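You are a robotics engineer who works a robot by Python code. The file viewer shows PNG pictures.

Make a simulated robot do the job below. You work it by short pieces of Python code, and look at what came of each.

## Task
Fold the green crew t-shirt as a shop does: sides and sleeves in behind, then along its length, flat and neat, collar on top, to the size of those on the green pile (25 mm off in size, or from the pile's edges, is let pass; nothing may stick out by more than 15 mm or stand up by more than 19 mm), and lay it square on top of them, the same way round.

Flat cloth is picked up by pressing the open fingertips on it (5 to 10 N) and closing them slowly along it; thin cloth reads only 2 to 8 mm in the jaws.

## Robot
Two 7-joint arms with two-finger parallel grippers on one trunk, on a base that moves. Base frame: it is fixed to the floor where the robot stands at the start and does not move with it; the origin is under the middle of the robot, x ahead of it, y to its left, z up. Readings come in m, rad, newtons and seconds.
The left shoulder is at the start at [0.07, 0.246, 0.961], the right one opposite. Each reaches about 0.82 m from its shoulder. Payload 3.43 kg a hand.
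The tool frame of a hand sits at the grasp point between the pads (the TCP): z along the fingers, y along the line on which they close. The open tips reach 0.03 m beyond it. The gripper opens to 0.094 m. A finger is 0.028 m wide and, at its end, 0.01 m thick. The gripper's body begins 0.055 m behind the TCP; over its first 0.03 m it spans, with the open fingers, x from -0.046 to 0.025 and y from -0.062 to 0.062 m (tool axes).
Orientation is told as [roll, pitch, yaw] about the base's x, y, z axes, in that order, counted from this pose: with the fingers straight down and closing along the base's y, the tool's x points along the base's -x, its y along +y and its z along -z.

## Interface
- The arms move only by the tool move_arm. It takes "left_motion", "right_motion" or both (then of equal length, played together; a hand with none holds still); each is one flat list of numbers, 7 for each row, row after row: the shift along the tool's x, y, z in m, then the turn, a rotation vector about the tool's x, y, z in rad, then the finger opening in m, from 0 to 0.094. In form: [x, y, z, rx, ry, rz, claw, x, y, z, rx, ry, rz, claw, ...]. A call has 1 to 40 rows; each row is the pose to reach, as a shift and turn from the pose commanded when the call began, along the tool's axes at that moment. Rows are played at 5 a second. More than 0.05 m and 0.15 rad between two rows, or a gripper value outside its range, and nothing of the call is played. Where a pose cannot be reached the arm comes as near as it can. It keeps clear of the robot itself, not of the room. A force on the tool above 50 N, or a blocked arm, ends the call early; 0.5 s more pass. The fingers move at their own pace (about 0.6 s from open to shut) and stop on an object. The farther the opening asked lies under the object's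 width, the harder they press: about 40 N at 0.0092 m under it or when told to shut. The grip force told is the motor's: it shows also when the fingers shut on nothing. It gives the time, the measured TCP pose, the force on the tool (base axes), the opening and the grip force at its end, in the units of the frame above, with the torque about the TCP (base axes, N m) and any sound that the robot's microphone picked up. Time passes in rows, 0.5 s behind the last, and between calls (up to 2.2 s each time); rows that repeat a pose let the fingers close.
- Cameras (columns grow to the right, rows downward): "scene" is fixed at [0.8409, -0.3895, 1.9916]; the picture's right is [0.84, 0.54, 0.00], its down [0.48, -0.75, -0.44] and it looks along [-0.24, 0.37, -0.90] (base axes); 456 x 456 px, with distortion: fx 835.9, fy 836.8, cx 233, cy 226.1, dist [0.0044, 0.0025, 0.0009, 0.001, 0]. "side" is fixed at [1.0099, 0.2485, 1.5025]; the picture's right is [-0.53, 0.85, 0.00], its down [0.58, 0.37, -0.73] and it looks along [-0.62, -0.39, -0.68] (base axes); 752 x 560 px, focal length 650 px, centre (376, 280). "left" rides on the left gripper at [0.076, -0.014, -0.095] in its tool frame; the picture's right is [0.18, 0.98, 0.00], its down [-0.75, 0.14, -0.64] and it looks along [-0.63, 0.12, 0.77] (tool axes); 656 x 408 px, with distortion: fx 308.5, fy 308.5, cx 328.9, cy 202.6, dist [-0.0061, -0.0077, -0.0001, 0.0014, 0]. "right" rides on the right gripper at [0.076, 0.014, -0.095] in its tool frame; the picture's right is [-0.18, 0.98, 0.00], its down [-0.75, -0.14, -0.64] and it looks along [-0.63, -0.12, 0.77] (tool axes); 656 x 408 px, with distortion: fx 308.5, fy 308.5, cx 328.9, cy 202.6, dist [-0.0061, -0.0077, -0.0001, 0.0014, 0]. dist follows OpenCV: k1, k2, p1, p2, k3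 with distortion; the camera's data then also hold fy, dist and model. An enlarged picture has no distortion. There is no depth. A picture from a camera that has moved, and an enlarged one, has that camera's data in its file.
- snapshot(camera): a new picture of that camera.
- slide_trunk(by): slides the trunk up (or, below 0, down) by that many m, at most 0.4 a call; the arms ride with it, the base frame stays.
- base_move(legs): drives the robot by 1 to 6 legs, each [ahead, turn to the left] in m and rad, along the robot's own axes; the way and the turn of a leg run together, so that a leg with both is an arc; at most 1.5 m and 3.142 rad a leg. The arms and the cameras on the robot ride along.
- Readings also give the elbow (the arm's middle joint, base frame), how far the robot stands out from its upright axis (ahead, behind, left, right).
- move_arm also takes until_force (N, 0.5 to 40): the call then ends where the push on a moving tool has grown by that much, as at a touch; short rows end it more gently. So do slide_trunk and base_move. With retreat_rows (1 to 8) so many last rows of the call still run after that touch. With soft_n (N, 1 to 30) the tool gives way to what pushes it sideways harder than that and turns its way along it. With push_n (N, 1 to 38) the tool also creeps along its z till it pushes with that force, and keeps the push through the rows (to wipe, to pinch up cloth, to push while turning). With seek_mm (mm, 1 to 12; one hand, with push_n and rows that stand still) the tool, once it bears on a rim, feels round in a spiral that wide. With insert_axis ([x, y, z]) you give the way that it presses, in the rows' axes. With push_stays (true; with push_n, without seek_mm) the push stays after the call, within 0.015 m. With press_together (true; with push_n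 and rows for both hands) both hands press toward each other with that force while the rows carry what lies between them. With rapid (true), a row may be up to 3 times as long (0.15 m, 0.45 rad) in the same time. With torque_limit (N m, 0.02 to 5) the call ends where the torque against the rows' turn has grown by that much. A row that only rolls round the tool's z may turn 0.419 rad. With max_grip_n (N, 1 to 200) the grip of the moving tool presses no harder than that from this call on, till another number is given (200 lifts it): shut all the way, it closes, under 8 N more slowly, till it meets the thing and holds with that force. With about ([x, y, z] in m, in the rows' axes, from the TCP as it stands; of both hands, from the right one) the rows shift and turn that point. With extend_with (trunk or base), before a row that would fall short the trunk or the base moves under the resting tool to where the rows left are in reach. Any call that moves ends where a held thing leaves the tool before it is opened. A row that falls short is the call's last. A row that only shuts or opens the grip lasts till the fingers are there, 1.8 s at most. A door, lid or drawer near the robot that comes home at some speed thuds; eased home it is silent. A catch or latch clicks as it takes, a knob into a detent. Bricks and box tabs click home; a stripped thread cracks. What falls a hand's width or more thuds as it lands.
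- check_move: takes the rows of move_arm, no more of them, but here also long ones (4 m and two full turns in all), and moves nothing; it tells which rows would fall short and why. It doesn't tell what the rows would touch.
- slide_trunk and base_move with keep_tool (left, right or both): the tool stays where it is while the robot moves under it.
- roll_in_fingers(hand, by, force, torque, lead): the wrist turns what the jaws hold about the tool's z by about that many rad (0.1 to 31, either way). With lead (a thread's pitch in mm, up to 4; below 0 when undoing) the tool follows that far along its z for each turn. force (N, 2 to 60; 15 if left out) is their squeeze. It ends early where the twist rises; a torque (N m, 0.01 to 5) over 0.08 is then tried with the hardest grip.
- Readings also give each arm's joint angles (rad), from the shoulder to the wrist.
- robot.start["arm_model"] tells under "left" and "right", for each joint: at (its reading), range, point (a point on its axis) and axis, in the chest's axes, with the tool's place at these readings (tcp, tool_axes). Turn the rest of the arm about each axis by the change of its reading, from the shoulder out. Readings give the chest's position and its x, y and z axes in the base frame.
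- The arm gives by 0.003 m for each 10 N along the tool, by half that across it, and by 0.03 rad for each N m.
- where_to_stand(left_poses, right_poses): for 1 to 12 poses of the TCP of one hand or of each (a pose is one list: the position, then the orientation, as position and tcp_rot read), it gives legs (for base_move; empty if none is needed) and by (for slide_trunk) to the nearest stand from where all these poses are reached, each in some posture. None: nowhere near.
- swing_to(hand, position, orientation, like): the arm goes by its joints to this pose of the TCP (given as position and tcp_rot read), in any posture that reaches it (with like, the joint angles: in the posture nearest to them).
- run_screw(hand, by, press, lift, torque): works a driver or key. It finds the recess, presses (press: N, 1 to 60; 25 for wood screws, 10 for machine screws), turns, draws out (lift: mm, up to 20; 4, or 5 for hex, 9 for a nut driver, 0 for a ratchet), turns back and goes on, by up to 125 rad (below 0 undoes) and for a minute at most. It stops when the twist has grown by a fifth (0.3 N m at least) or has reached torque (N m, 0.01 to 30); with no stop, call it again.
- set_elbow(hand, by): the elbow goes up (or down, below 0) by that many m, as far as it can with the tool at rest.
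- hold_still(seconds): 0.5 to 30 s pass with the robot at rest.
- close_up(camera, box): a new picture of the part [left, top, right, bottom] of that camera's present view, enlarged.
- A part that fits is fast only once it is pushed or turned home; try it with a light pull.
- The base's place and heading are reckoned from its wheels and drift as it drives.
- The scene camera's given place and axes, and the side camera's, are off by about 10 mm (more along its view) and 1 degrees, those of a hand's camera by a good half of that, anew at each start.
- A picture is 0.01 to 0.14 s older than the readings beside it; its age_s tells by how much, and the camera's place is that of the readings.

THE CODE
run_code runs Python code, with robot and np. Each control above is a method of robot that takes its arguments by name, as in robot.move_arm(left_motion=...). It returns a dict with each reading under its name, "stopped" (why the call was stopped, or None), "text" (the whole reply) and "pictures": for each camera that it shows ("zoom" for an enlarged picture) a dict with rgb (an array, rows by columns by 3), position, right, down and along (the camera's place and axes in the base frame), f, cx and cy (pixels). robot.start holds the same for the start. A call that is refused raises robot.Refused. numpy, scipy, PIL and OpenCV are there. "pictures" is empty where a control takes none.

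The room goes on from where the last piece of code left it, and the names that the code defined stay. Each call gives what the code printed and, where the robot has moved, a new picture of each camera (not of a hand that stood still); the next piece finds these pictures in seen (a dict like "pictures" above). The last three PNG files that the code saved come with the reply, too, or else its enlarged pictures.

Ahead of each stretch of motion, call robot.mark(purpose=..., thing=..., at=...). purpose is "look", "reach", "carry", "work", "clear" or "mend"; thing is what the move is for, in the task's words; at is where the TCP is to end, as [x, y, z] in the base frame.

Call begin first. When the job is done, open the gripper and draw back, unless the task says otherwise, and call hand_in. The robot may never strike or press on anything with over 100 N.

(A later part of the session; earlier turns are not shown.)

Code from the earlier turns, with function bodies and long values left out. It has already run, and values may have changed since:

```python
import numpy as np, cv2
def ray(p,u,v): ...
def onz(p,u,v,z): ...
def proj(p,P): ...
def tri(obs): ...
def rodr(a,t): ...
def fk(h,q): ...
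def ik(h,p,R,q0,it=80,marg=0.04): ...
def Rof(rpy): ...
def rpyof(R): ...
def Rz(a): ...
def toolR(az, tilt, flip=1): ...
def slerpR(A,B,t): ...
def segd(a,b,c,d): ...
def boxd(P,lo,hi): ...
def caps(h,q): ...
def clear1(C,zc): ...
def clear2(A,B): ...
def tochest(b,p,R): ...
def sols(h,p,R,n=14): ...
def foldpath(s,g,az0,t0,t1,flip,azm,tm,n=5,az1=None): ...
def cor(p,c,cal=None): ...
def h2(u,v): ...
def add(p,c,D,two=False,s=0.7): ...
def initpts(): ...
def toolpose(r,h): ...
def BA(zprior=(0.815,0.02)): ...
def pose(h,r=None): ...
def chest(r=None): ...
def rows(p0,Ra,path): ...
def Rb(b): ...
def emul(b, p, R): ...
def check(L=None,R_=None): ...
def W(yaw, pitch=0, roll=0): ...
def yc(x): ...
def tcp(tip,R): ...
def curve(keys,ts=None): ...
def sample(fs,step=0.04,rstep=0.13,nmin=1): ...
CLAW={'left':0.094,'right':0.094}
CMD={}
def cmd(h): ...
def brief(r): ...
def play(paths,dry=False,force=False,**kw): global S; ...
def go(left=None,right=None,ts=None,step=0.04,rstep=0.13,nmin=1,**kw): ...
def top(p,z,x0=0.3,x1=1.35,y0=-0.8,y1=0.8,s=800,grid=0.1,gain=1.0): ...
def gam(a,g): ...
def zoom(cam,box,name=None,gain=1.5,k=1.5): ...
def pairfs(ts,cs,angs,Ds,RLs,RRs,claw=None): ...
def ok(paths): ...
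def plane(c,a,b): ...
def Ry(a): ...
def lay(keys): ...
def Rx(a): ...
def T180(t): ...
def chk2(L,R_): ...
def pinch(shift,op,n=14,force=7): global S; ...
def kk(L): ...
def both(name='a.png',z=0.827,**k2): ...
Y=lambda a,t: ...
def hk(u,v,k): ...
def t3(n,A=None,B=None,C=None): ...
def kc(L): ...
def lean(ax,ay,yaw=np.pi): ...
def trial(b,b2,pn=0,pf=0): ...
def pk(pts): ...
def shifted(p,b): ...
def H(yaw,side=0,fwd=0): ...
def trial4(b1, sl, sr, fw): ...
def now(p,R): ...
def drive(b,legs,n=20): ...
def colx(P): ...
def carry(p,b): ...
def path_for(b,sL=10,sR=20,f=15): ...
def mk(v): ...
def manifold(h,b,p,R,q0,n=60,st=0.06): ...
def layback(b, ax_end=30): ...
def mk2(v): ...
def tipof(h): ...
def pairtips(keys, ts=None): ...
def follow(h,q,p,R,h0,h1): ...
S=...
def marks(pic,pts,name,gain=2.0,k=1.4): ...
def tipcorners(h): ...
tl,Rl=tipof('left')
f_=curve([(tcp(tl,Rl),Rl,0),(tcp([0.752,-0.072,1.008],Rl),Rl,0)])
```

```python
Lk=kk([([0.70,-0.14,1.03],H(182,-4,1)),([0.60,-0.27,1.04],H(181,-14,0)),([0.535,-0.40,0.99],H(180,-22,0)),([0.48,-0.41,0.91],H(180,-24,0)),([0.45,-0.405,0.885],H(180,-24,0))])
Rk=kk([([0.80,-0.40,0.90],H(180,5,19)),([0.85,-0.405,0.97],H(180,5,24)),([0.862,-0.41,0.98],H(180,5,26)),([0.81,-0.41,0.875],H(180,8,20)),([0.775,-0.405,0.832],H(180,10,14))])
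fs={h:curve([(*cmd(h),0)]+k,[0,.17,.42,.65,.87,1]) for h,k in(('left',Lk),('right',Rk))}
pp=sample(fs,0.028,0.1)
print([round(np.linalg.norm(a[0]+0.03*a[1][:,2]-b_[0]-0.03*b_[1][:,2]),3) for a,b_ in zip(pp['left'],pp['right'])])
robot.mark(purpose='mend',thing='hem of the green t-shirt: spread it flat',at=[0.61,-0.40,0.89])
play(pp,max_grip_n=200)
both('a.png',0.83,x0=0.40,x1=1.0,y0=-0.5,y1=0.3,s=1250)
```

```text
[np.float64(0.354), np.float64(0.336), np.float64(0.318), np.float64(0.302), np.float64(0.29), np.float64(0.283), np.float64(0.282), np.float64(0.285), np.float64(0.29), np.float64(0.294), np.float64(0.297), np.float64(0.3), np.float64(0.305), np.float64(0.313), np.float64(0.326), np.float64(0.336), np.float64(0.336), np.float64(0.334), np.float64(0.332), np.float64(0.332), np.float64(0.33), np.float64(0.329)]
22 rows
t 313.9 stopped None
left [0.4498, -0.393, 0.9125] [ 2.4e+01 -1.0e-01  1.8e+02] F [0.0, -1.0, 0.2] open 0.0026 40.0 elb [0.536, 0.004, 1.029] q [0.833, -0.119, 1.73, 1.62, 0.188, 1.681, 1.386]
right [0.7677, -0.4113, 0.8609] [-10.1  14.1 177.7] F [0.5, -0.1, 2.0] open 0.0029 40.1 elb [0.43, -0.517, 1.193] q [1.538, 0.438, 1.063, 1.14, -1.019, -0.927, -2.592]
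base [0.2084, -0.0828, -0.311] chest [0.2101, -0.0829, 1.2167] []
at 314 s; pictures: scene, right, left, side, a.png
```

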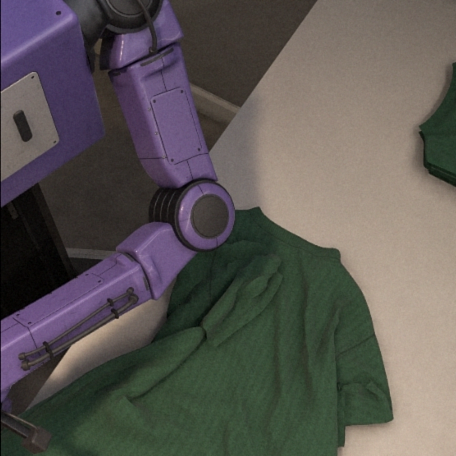

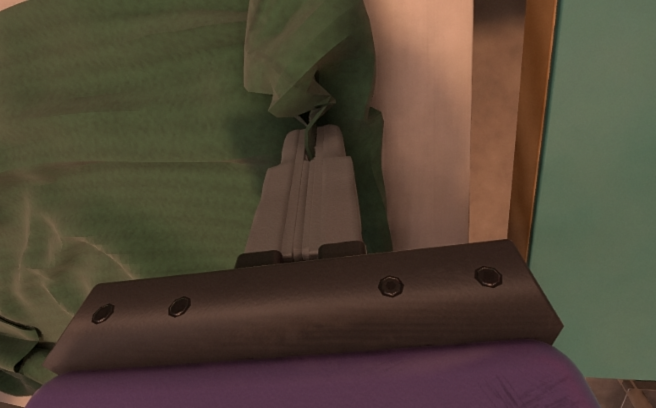

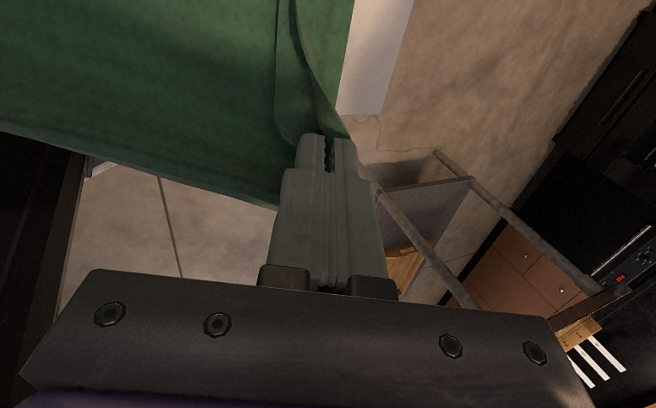

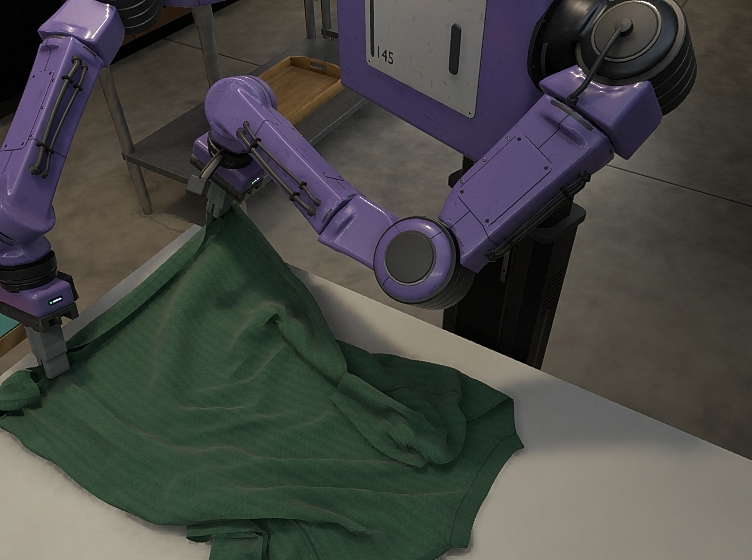

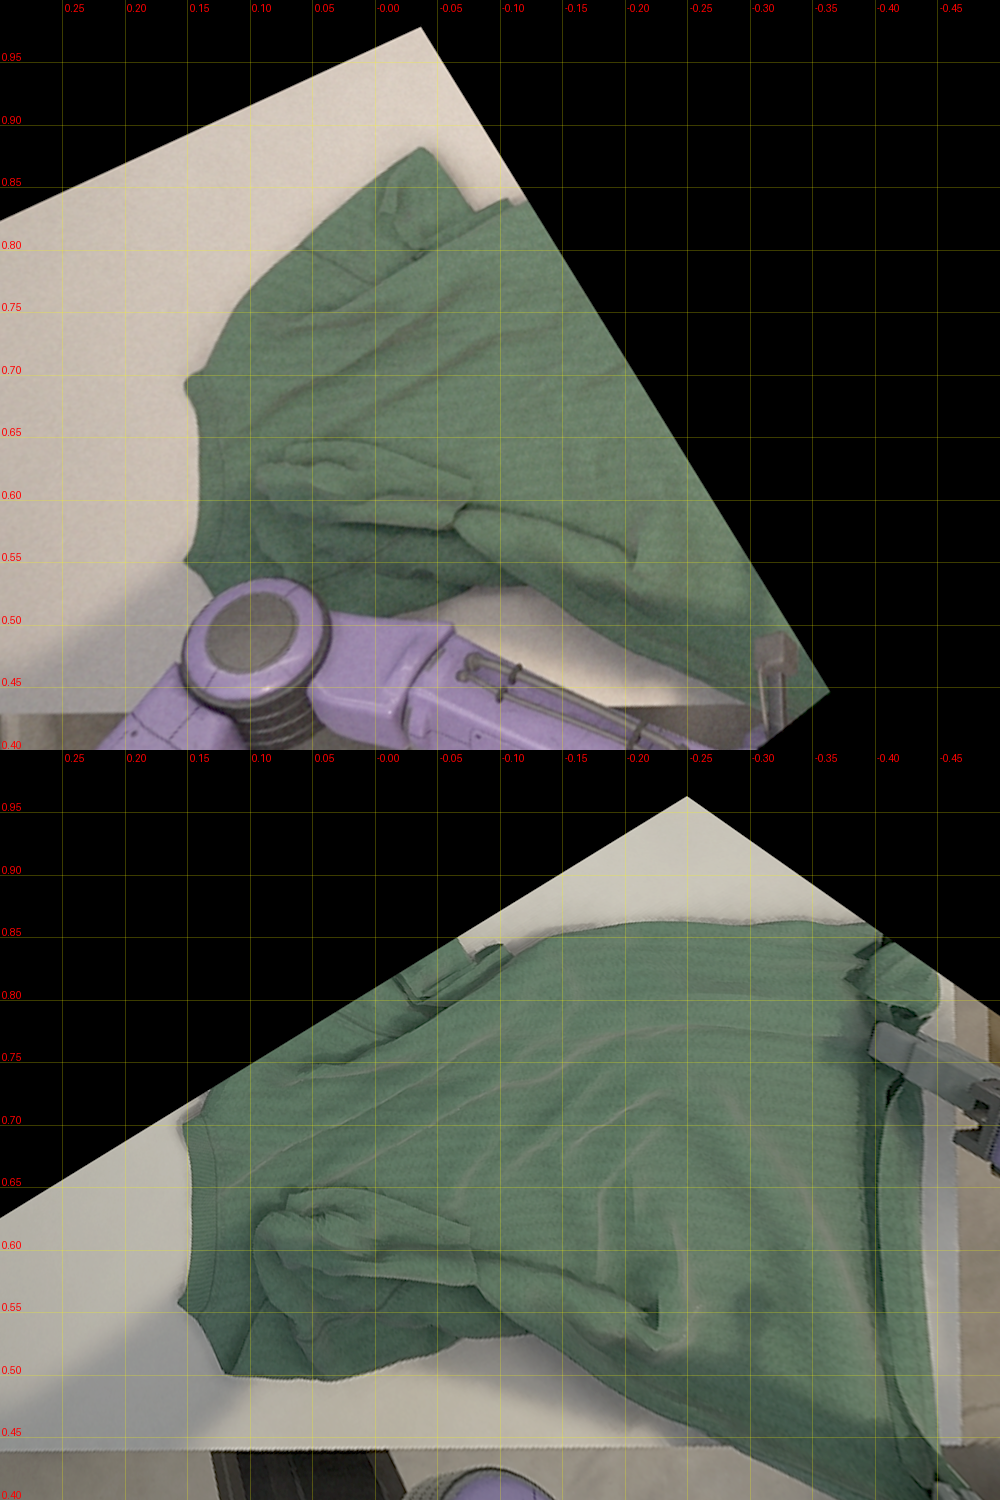

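```python
Rl=H(180,-20,0);Rr=H(180,4,16)
Lk=kc([([0.453,-0.435,0.865],Rl,0),([0.456,-0.452,0.831],Rl,0),([0.456,-0.452,0.835],Rl,0.022),([0.462,-0.445,0.875],Rl,0.035),([0.52,-0.33,0.95],H(180,-18,0),0.04),([0.60,-0.05,0.95],H(180,-8,0),0.045),([0.622,0.115,0.89],H(180,0,0),0.048)])
Rk=kc([([0.787,-0.435,0.845],Rr,0)]+[([0.792,-0.452,0.834],Rr,0)]*6)
ts=[0,.1,.2,.28,.38,.55,.8,1]
fs={'left':curve([(*cmd('left'),0)]+Lk,ts),'right':curve([(*cmd('right'),0)]+Rk,ts)}
T=np.r_[.04,.08,.12,.16,.2,.28,.28,.33,.38,.42,.46,.5,.54,np.linspace(.575,.8,9),.83,.86,.89,.92,.96,1]
pp={h:[f(t) for t in T] for h,f in fs.items()}
print(len(T),max(np.linalg.norm(a[0]-b_[0]) for a,b_ in zip(pp['left'],pp['left'][1:])))
robot.mark(purpose='mend',thing='green t-shirt: lay the hem straight, then reach for the collar',at=[0.622,0.115,0.92])
play(pp)
both('a.png',0.83,x0=0.40,x1=1.0,y0=-0.5,y1=0.3,s=1250)
```

```text
28 0.041899596406392195
28 rows
t 321.5 stopped None
left [0.6222, 0.1146, 0.9205] [  0.   -0.2 180. ] F [0.1, -1.6, 0.3] open 0.0467 0.0 elb [0.468, 0.397, 1.204] q [1.126, 1.569, 1.635, 2.379, 0.831, 1.564, 0.695]
right [0.7839, -0.4548, 0.8629] [ -4.2  16.1 178.8] F [-0.5, -0.9, 0.2] open 0.0029 40.0 elb [0.433, -0.513, 1.193] q [1.543, 0.421, 1.033, 1.042, -1.052, -0.932, -2.635]
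base [0.2084, -0.0828, -0.311] chest [0.2102, -0.0828, 1.2154] []
at 322 s; pictures: scene, right, left, side, a.png
```

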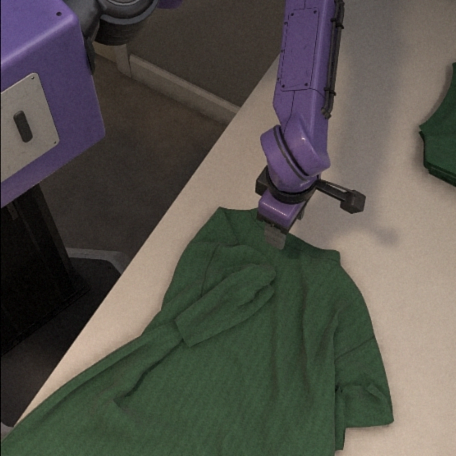

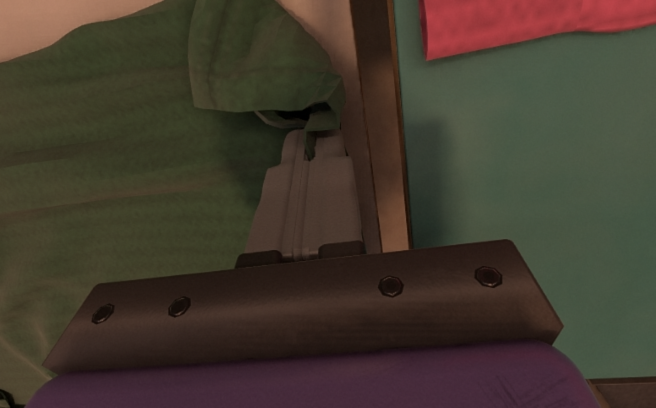

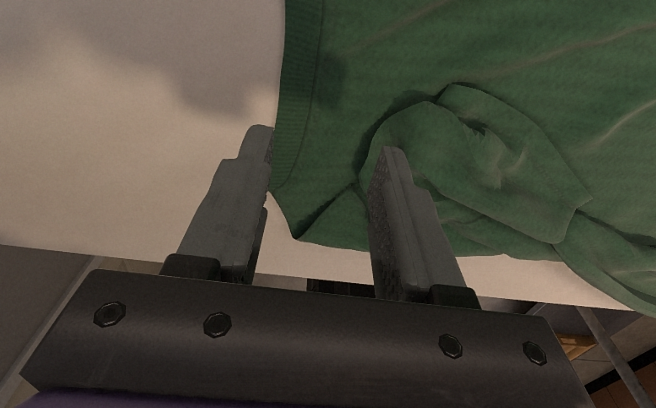

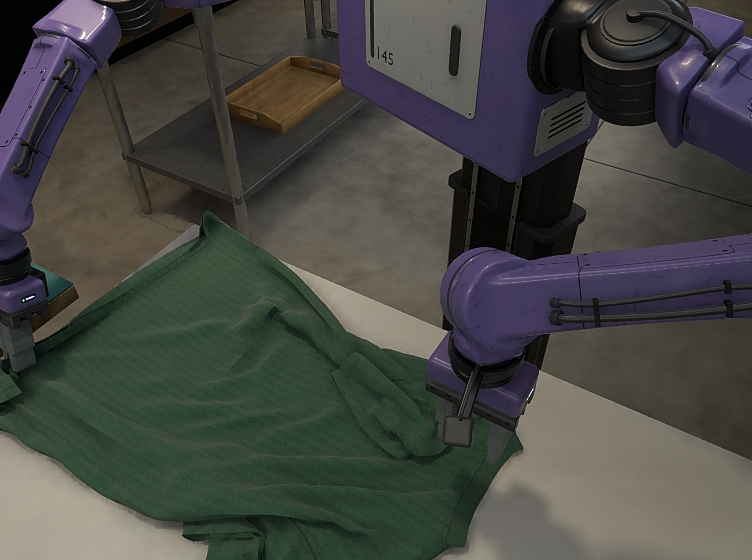

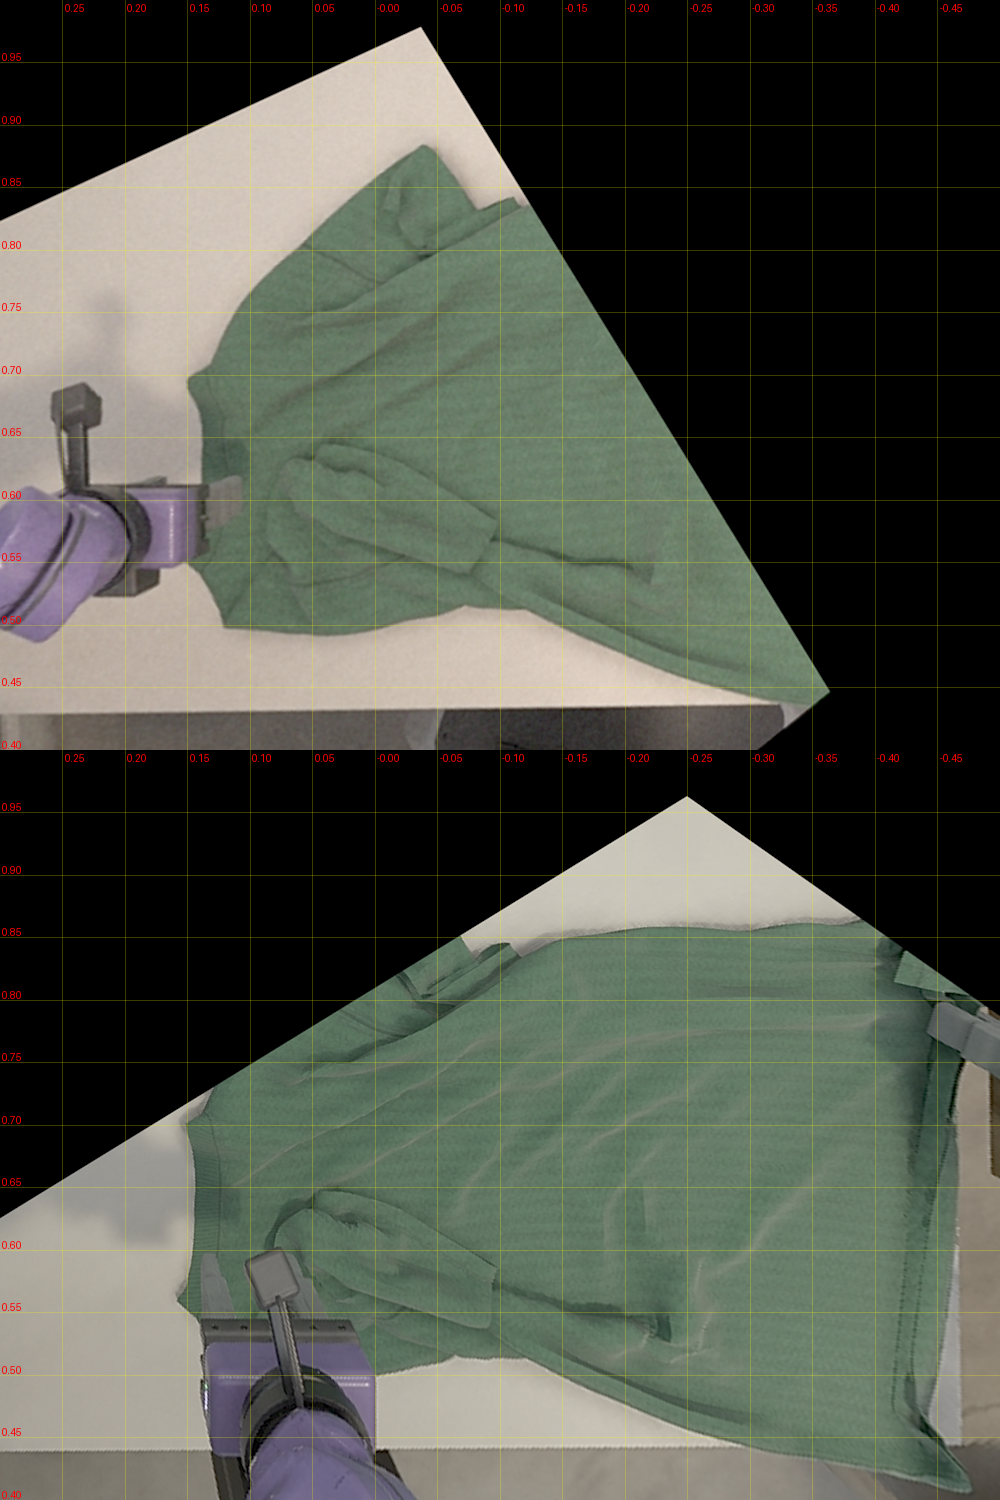

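```python
R9=H(90,0,0)
robot.mark(purpose='mend',thing='green t-shirt: draw it straight by the collar',at=[0.685,0.245,0.853])
r_=go(left=kc([([0.627,0.116,0.87],H(115,0,0),0.085),([0.628,0.116,0.828],R9,0.094)]),ts=[0,.7,1],step=0.02,rstep=0.15)
if r_ is not None:
    S=robot.move_arm(left_motion=[0,0,0,0,0,0,0.094]*3,push_n=7);CMD.pop('left',None);brief(S)
    zl=zoom('left',[100,0,560,290],'zl.png',2.3,1.5)
```

```text
12 rows
t 324.4 stopped None
left [0.6284, 0.1152, 0.8584] [ 0.3 -0.1 90. ] F [-0.3, -1.1, 0.9] open 0.0925 0.1 elb [0.488, 0.386, 1.188] q [1.129, 1.471, 1.454, 2.255, 0.768, 1.398, -0.789]
right [0.784, -0.4548, 0.8629] [ -4.2  16.1 178.8] F [-0.3, -0.8, 0.3] open 0.0029 40.0 elb [0.433, -0.513, 1.193] q [1.543, 0.422, 1.033, 1.042, -1.052, -0.932, -2.635]
base [0.2084, -0.0828, -0.311] chest [0.2103, -0.0828, 1.2154] []
t 325.3 stopped None
left [0.6289, 0.1152, 0.8536] [ 0.1 -0.1 90.1] F [-0.6, 0.0, 2.2] open 0.0925 0.1 elb [0.49, 0.385, 1.186] q [1.122, 1.464, 1.445, 2.246, 0.763, 1.382, -0.778]
right [0.7839, -0.4548, 0.8629] [ -4.2  16.1 178.8] F [-0.3, -1.0, 0.2] open 0.0029 40.1 elb [0.433, -0.513, 1.193] q [1.543, 0.421, 1.033, 1.042, -1.052, -0.932, -2.635]
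base [0.2084, -0.0828, -0.311] chest [0.2102, -0.0828, 1.2154] []
at 325 s; pictures: scene, left, side, zl.png
```

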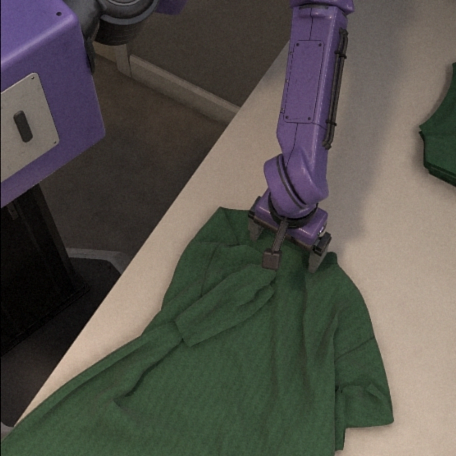

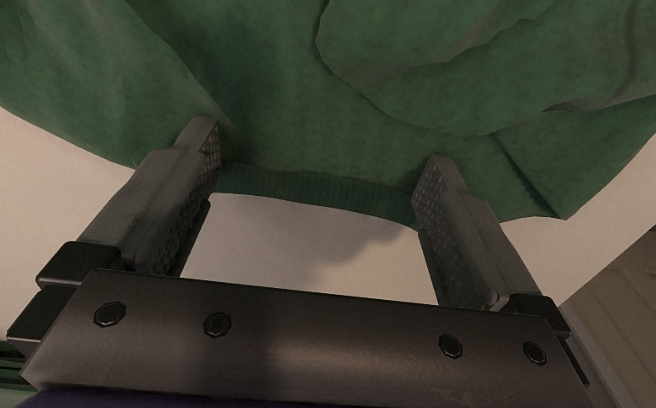

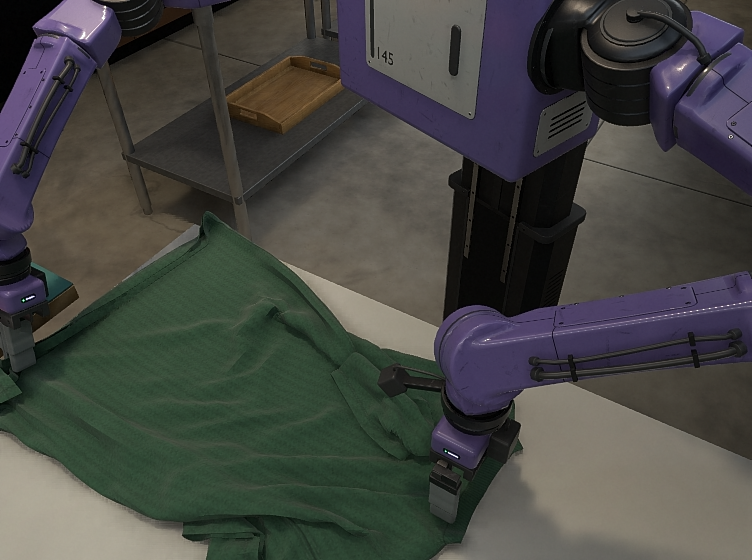

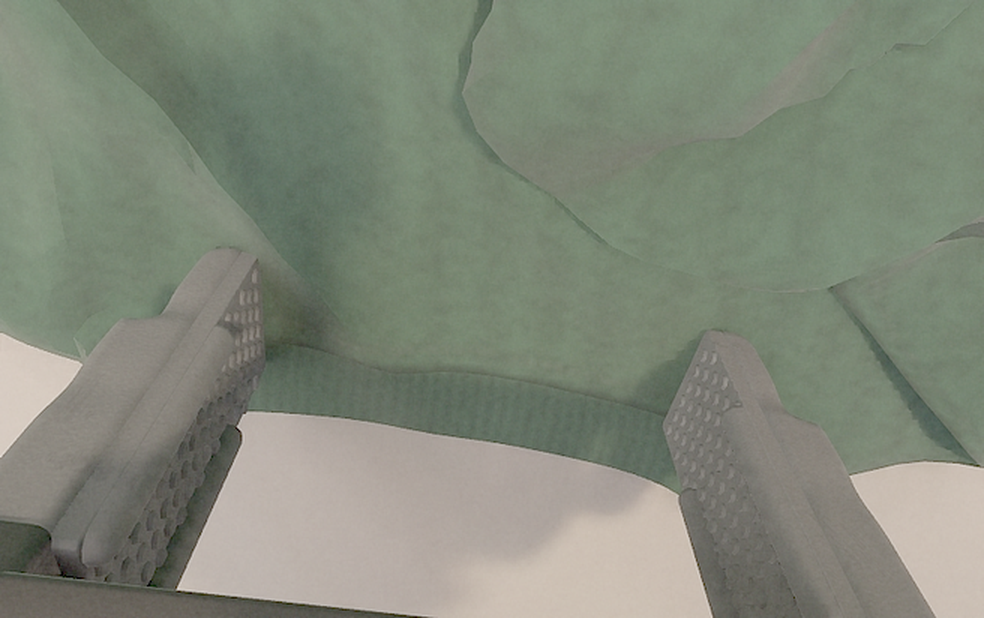

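```python
CLAW['left']=0.094
tr,Rr=tipof('right')
Lk=kc([([0.629,0.116,0.822],R9,0.094),([0.655,0.175,0.822],R9,0.094),([0.685,0.245,0.822],R9,0.094)])
Rk=kk([(tr,Rr),(tr+[0,0.008,0.002],Rr),(tr+[0.002,0.066,0.002],Rr)])
fs={'left':curve([(*cmd('left'),0.094)]+Lk,[0,.1,.55,1]),'right':curve([(*cmd('right'),0)]+Rk,[0,.1,.55,1])}
T=np.r_[0.1,np.linspace(.1,1,12)[1:]]
play({h:[f(t) for t in T] for h,f in fs.items()})
both('a.png',0.83,x0=0.40,x1=1.0,y0=-0.5,y1=0.34,s=1250)
```

```text
12 rows
t 328.3 stopped None
left [0.6838, 0.2437, 0.8527] [ 0.2  0.2 90.1] F [-1.1, -2.5, 3.3] open 0.0925 0.1 elb [0.443, 0.407, 1.21] q [1.183, 1.662, 1.415, 1.988, 1.026, 1.251, -1.229]
right [0.7851, -0.389, 0.864] [ -4.2  16.1 178.8] F [-0.1, -0.2, -1.0] open 0.0029 40.0 elb [0.45, -0.49, 1.204] q [1.59, 0.319, 0.97, 1.119, -1.096, -0.894, -2.456]
base [0.2084, -0.0828, -0.311] chest [0.21, -0.0834, 1.2154] []
at 328 s; pictures: scene, right, left, side, a.png
```

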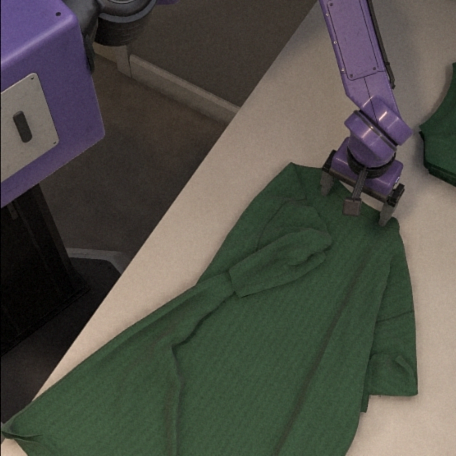

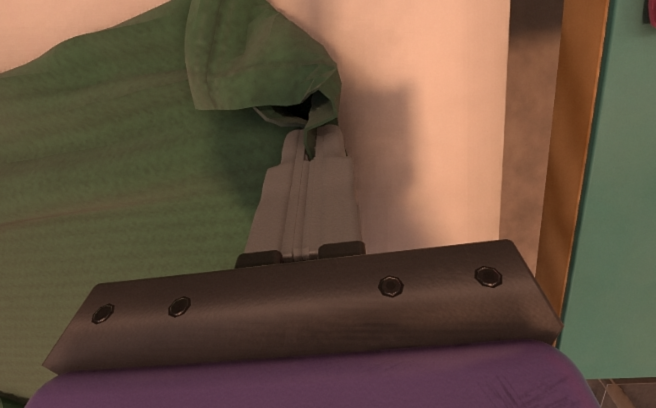

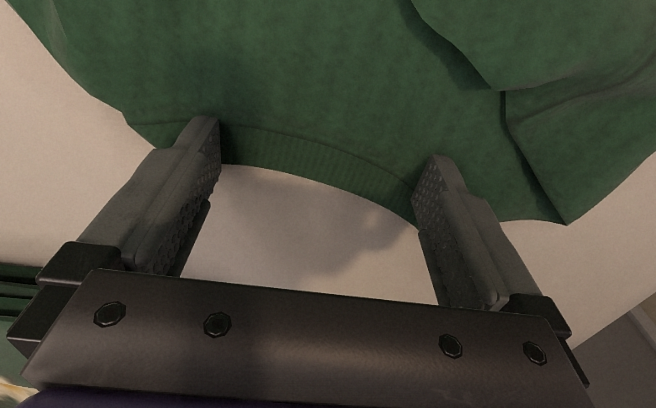

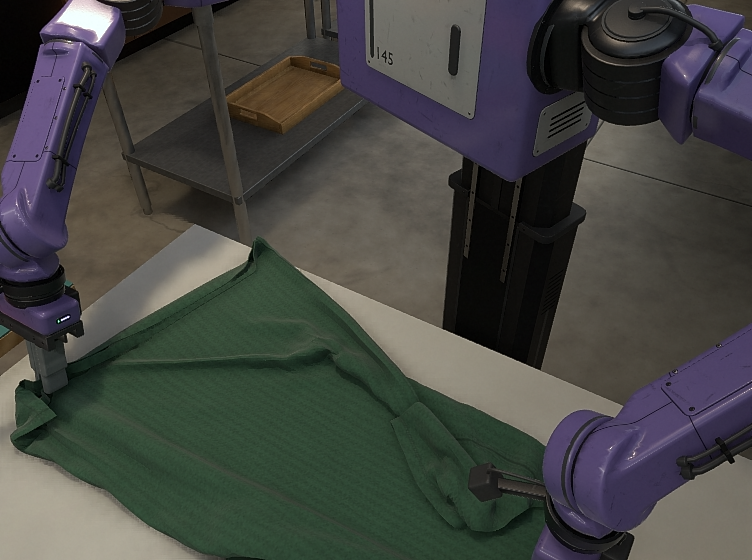

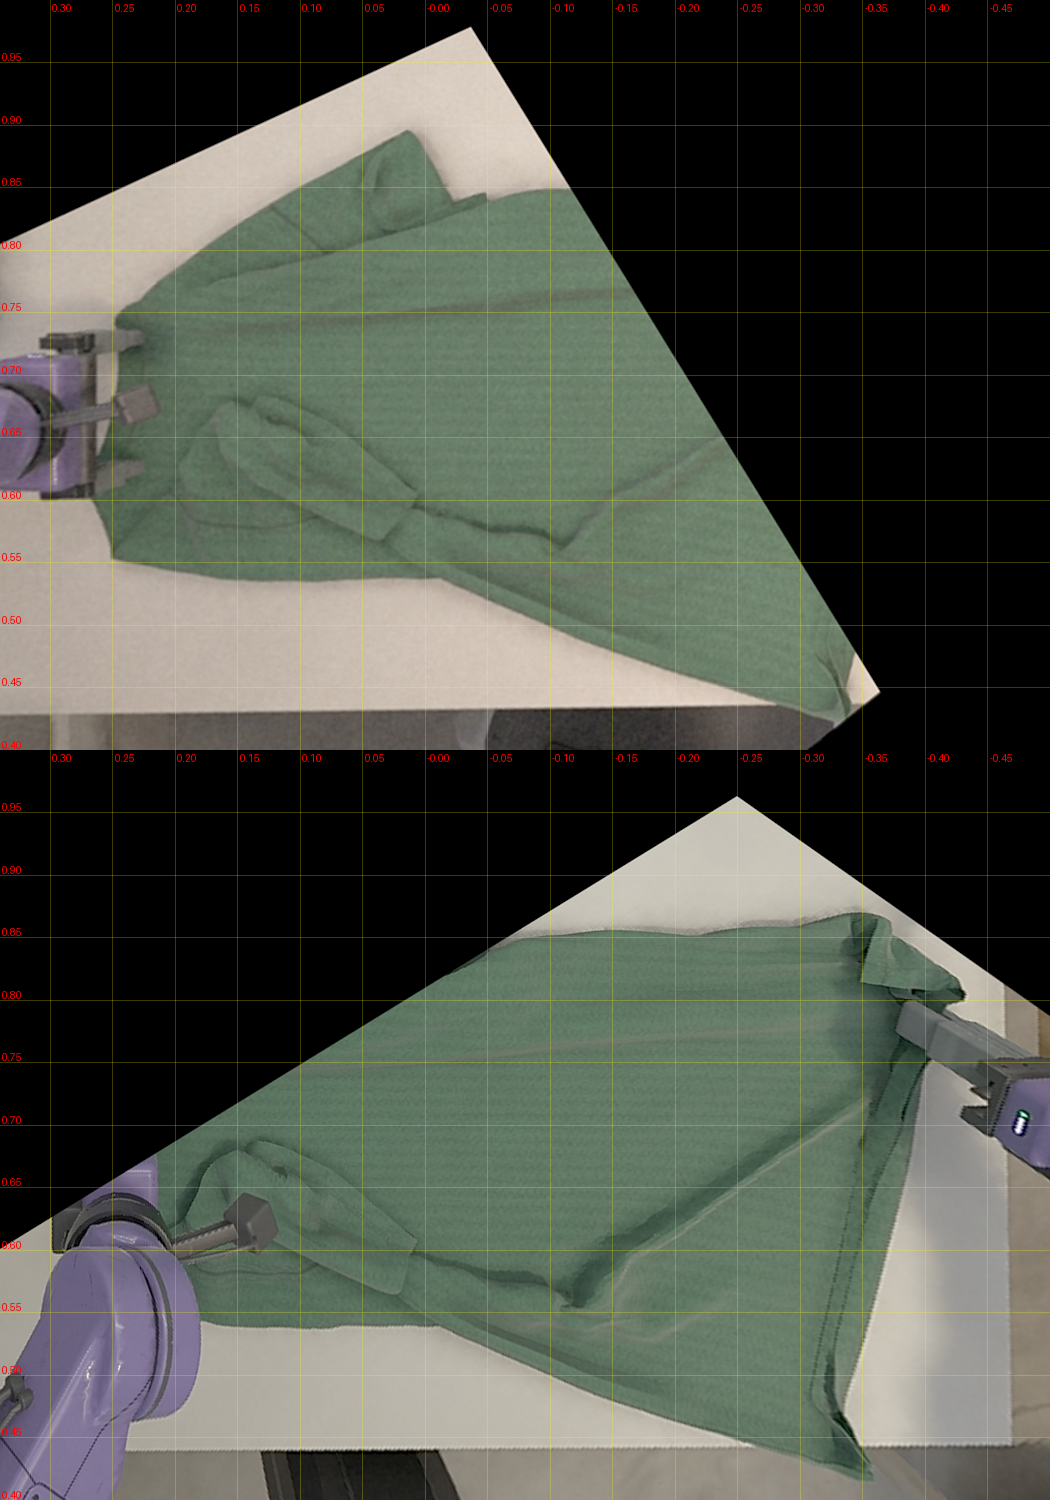

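```python
za=zoom('side',[370,380,560,545],'za.png',2.2,1.7)
zb=zoom('scene',[195,160,355,320],'zb.png',2.1,2.2)
zs=zoom('side',[190,220,320,330],'zs.png',2.2,1.3)
```

```text
at 328 s; pictures: za.png, zb.png, zs.png
```

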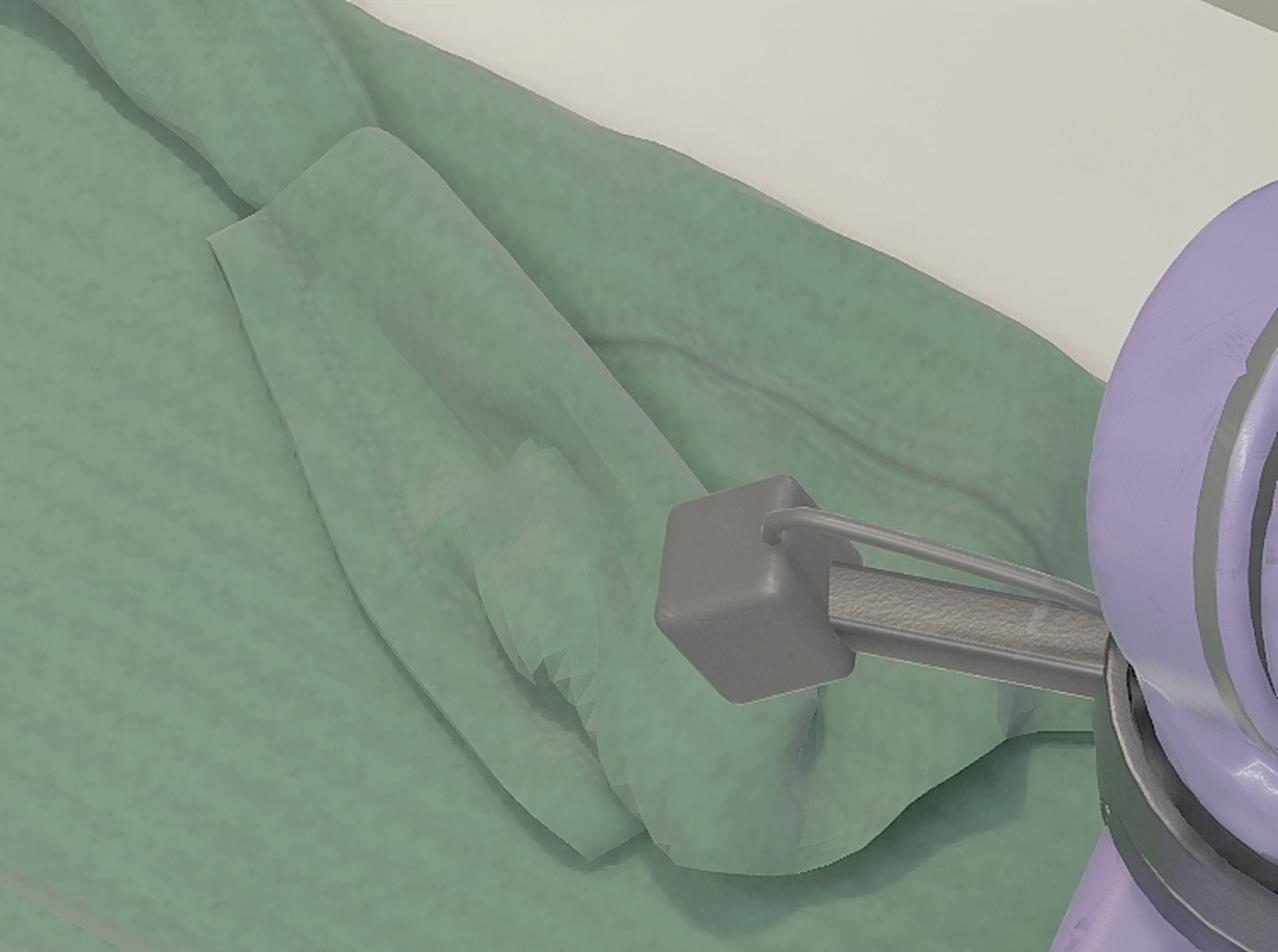

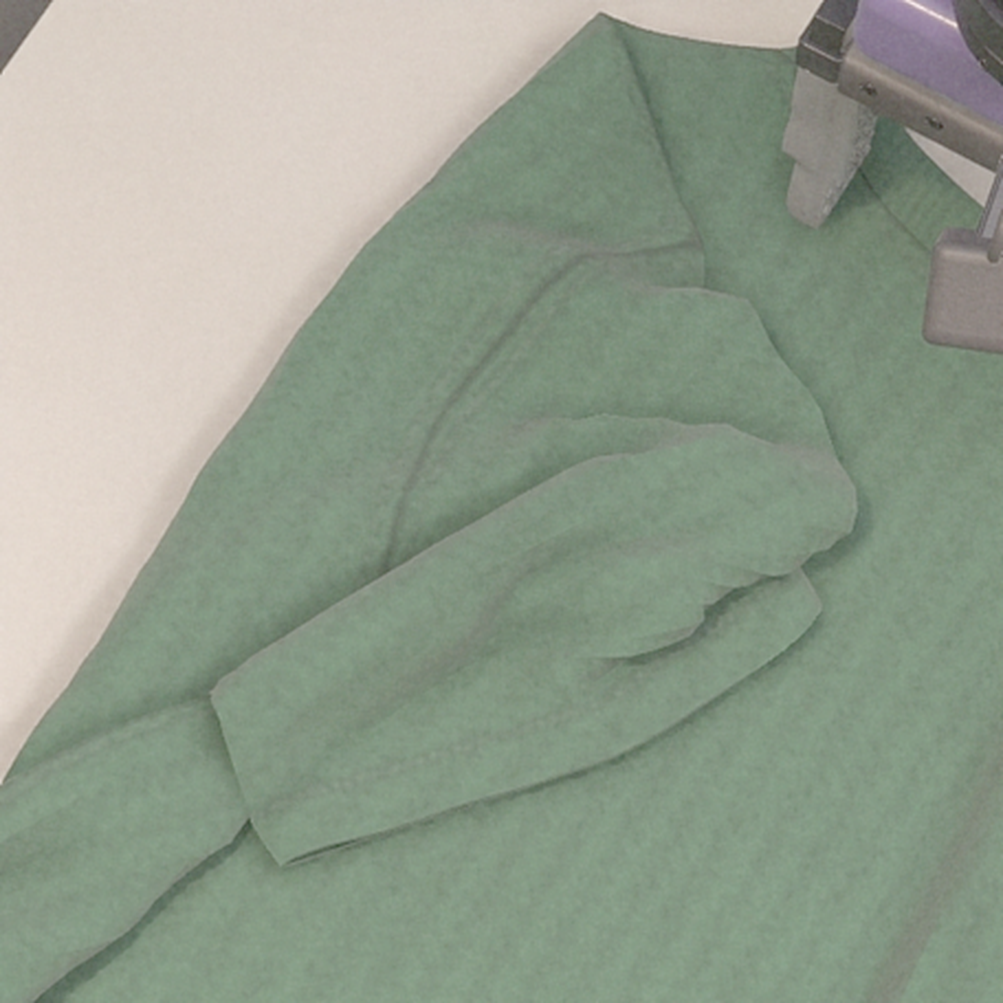

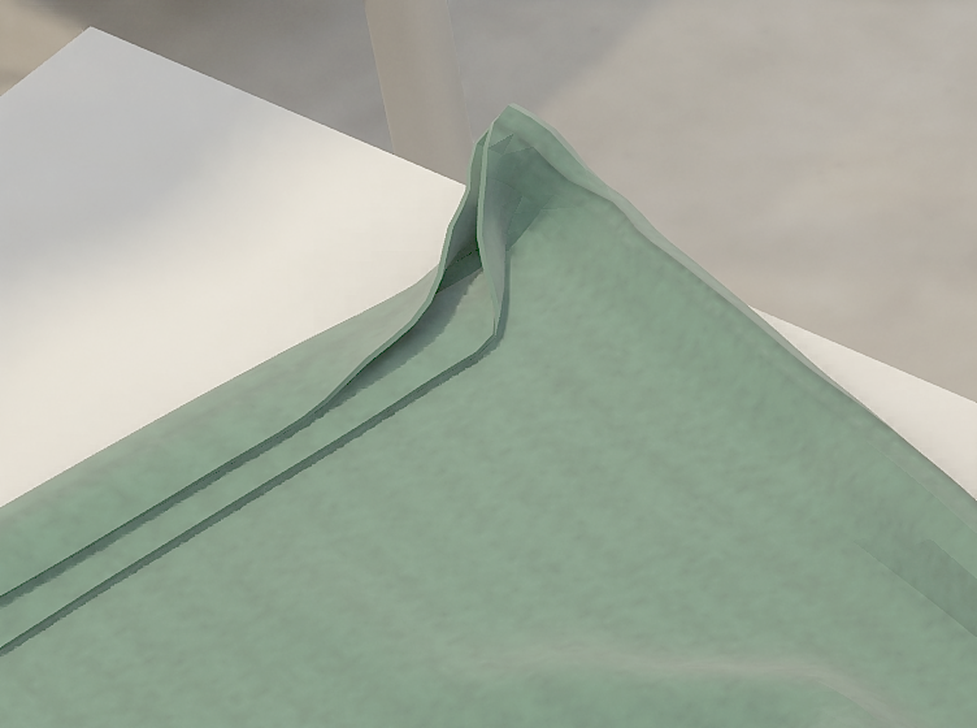

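```python
A=cor(za,'side');B=cor(zb,'scene')
for n,a,b_ in [('cuff bottom',(208,238),(285,865)),('cuff top',(592,858),(820,605)),('pleat end',(370,128),(212,692)),('cuff mid',(350,585),(625,755)),('pleat/seam',(590,343),(388,570)),('top loop',(680,865),(850,530)),('bump',(535,680),(700,615))]:
    P,e=tri([(A,*hk(*a,1.7)),(B,*hk(*b_,2.2))]);print(n,P.round(4),e)
print('shoulder pt',onz(B,*hk(700,245,2.2),0.828).round(3),'fold top',onz(B,*hk(600,13,2.2),0.83).round(3))
zc=zoom('scene',[0,400,56,456],'zc.png',2.1,1.5)
k3=dict(x0=0.50,x1=0.78,y0=-0.10,y1=0.28,s=2400,grid=0.02,gain=2.1)
top(B,0.83,**k3).save('a.png')
```

```text
cuff bottom [0.6071 0.0065 0.8286] [0.0003, 0.0003]
cuff top [0.6829 0.1356 0.8224] [0.0009, 0.0009]
pleat end [0.5742 0.0282 0.8459] [0.0021, 0.0021]
cuff mid [0.663  0.0723 0.8319] [0.0005, 0.0005]
pleat/seam [0.588  0.0863 0.828 ] [0.0001, 0.0001]
top loop [0.6811 0.1518 0.8342] [0.001, 0.001]
bump [0.6614 0.1127 0.8332] [0.0017, 0.0017]
shoulder pt [0.609 0.206 0.828] fold top [0.554 0.25  0.83 ]
at 328 s; pictures: zc.png, a.png
```

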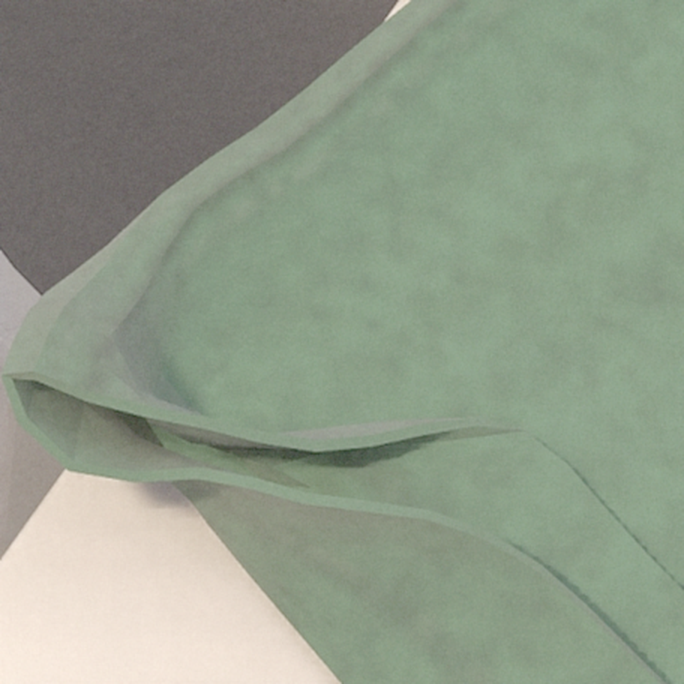

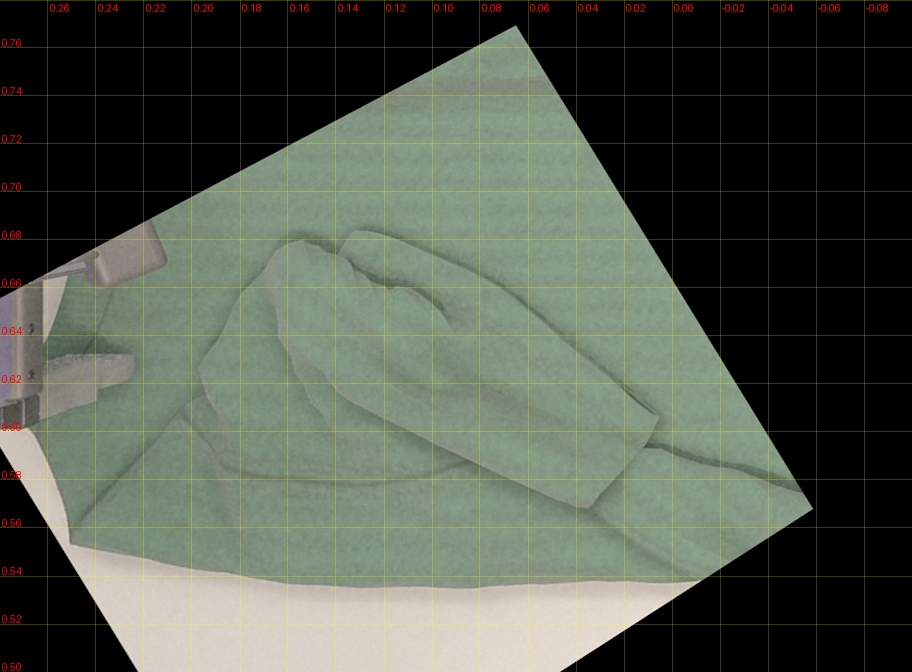

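```python
Z=cor(zs,'side');C=cor(zc,'scene')
for n,a,b_ in [('corner',(513,105),(4,376)),('back edge foot',(497,338),(527,432)),('front edge',(325,410),(520,545))]:
    P,e=tri([(Z,*hk(*a,1.3)),(C,*hk(*b_,1.5))]);print(n,P.round(4),e)
for yaw in(180,150,120):
    Rk=kc([([0.78,-0.39,0.90],H(175,4,14),0.04),([0.6,-0.37,0.93],H((175+yaw)/2,0,5),0.04),([0.445,-0.335,0.89],H(yaw,0,-5),0.04),([0.445,-0.335,0.828],H(yaw,0,-5),0.04),([0.50,-0.37,0.93],H(yaw,0,0),0),([0.60,-0.38,0.91],H(yaw,0,0),0),([0.66,-0.38,0.835],H(yaw,0,0),0)])
    Lk=kc([([0.67,0.22,0.89],H(85),0.05),([0.62,0.12,0.89],H(70),0.04),([0.60,0.075,0.87],H(59),0.04),([0.60,0.075,0.83],H(59),0.04),([0.60,0.075,0.93],H(59),0),([0.66,0.05,0.91],H(59),0),([0.69,0.03,0.835],H(59),0)])
    print(yaw,robot.check_move(left_motion=rows(*cmd('left'),Lk),right_motion=rows(*cmd('right'),Rk))['text'])
```

```text
corner [ 0.4328 -0.3384  0.8508] [0.0001, 0.0001]
back edge foot [ 0.4781 -0.3108  0.8245] [0.0003, 0.0003]
front edge [ 0.4994 -0.3278  0.8228] [0.0152, 0.0152]
180 every row is in reach
150 every row is in reach
120 every row is in reach
at 328 s; pictures: scene, side
```

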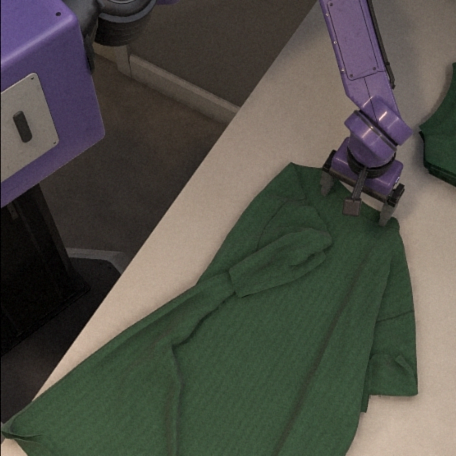

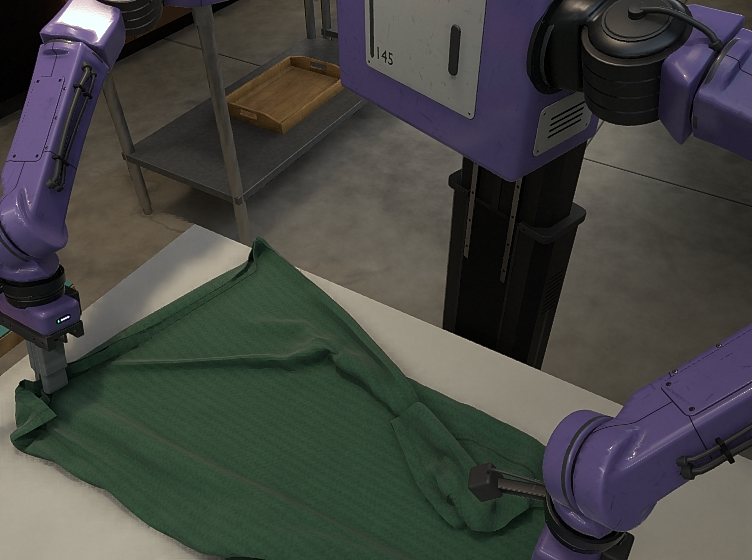

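```python
nn=np.array([0.86,-0.51,0]);F_=np.array([0.591,0.080,0.8305]);GL=F_+0.013*nn;RL=H(59.3)
GR=np.array([0.442,-0.330,0.829]);RR=H(135)
tr,Rr=tipof('right');tl,Rl=tipof('left')
Lk=kc([(tl+[0,0,0.012],Rl,0.094),(tl+[-0.005,-0.005,0.045],H(86),0.085),([0.64,0.16,0.89],H(72),0.055),(GL+[0,0.004,0.04],RL,0.042),(GL,RL,0.04)])
Rk=kc([(tr+[0,0,0.002],Rr,0.022),(tr+[-0.005,-0.004,0.05],H(176,3,13),0.04),([0.60,-0.365,0.925],H(155,0,6),0.05),(GR+[0.004,0,0.055],RR,0.052),(GR,RR,0.052)])
ts=[0,.1,.28,.56,.83,1]
fs={'left':curve([(*cmd('left'),0.094)]+Lk,ts),'right':curve([(*cmd('right'),0)]+Rk,ts)}
T=np.r_[.1,.1,.17,.23,.28,np.linspace(.28,.83,13)[1:],.88,.92,.96,1]
pp={h:[f(t) for t in T] for h,f in fs.items()}
print(max(np.linalg.norm(a[0]-b_[0]) for a,b_ in zip(pp['right'],pp['right'][1:])))
robot.mark(purpose='reach',thing='near sleeve and near hem corner of the green t-shirt',at=[0.602,0.073,0.86])
play(pp)
zl=zoom('left',[190,20,450,230],'zl.png',2.3,1.5)
zr=zoom('right',[190,20,450,230],'zr.png',2.3,1.5)
```

```text
0.04034322307190406
21 rows
t 333.8 stopped None
left [0.6012, 0.074, 0.86] [-0.2  0.  59.3] F [-0.2, -1.6, 0.2] open 0.04 0.1 elb [0.508, 0.372, 1.174] q [1.093, 1.377, 1.466, 2.33, 0.667, 1.459, -1.171]
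right [0.4418, -0.332, 0.8581] [1.000e-01 3.000e-01 1.352e+02] F [-0.2, -0.6, 0.3] open 0.051 0.1 elb [0.388, -0.544, 1.302] q [2.016, 0.548, 0.506, 2.37, -1.696, -0.867, -0.675]
base [0.2084, -0.0828, -0.311] chest [0.2104, -0.0829, 1.2155] []
at 334 s; pictures: scene, right, left, side, zl.png, zr.png
```

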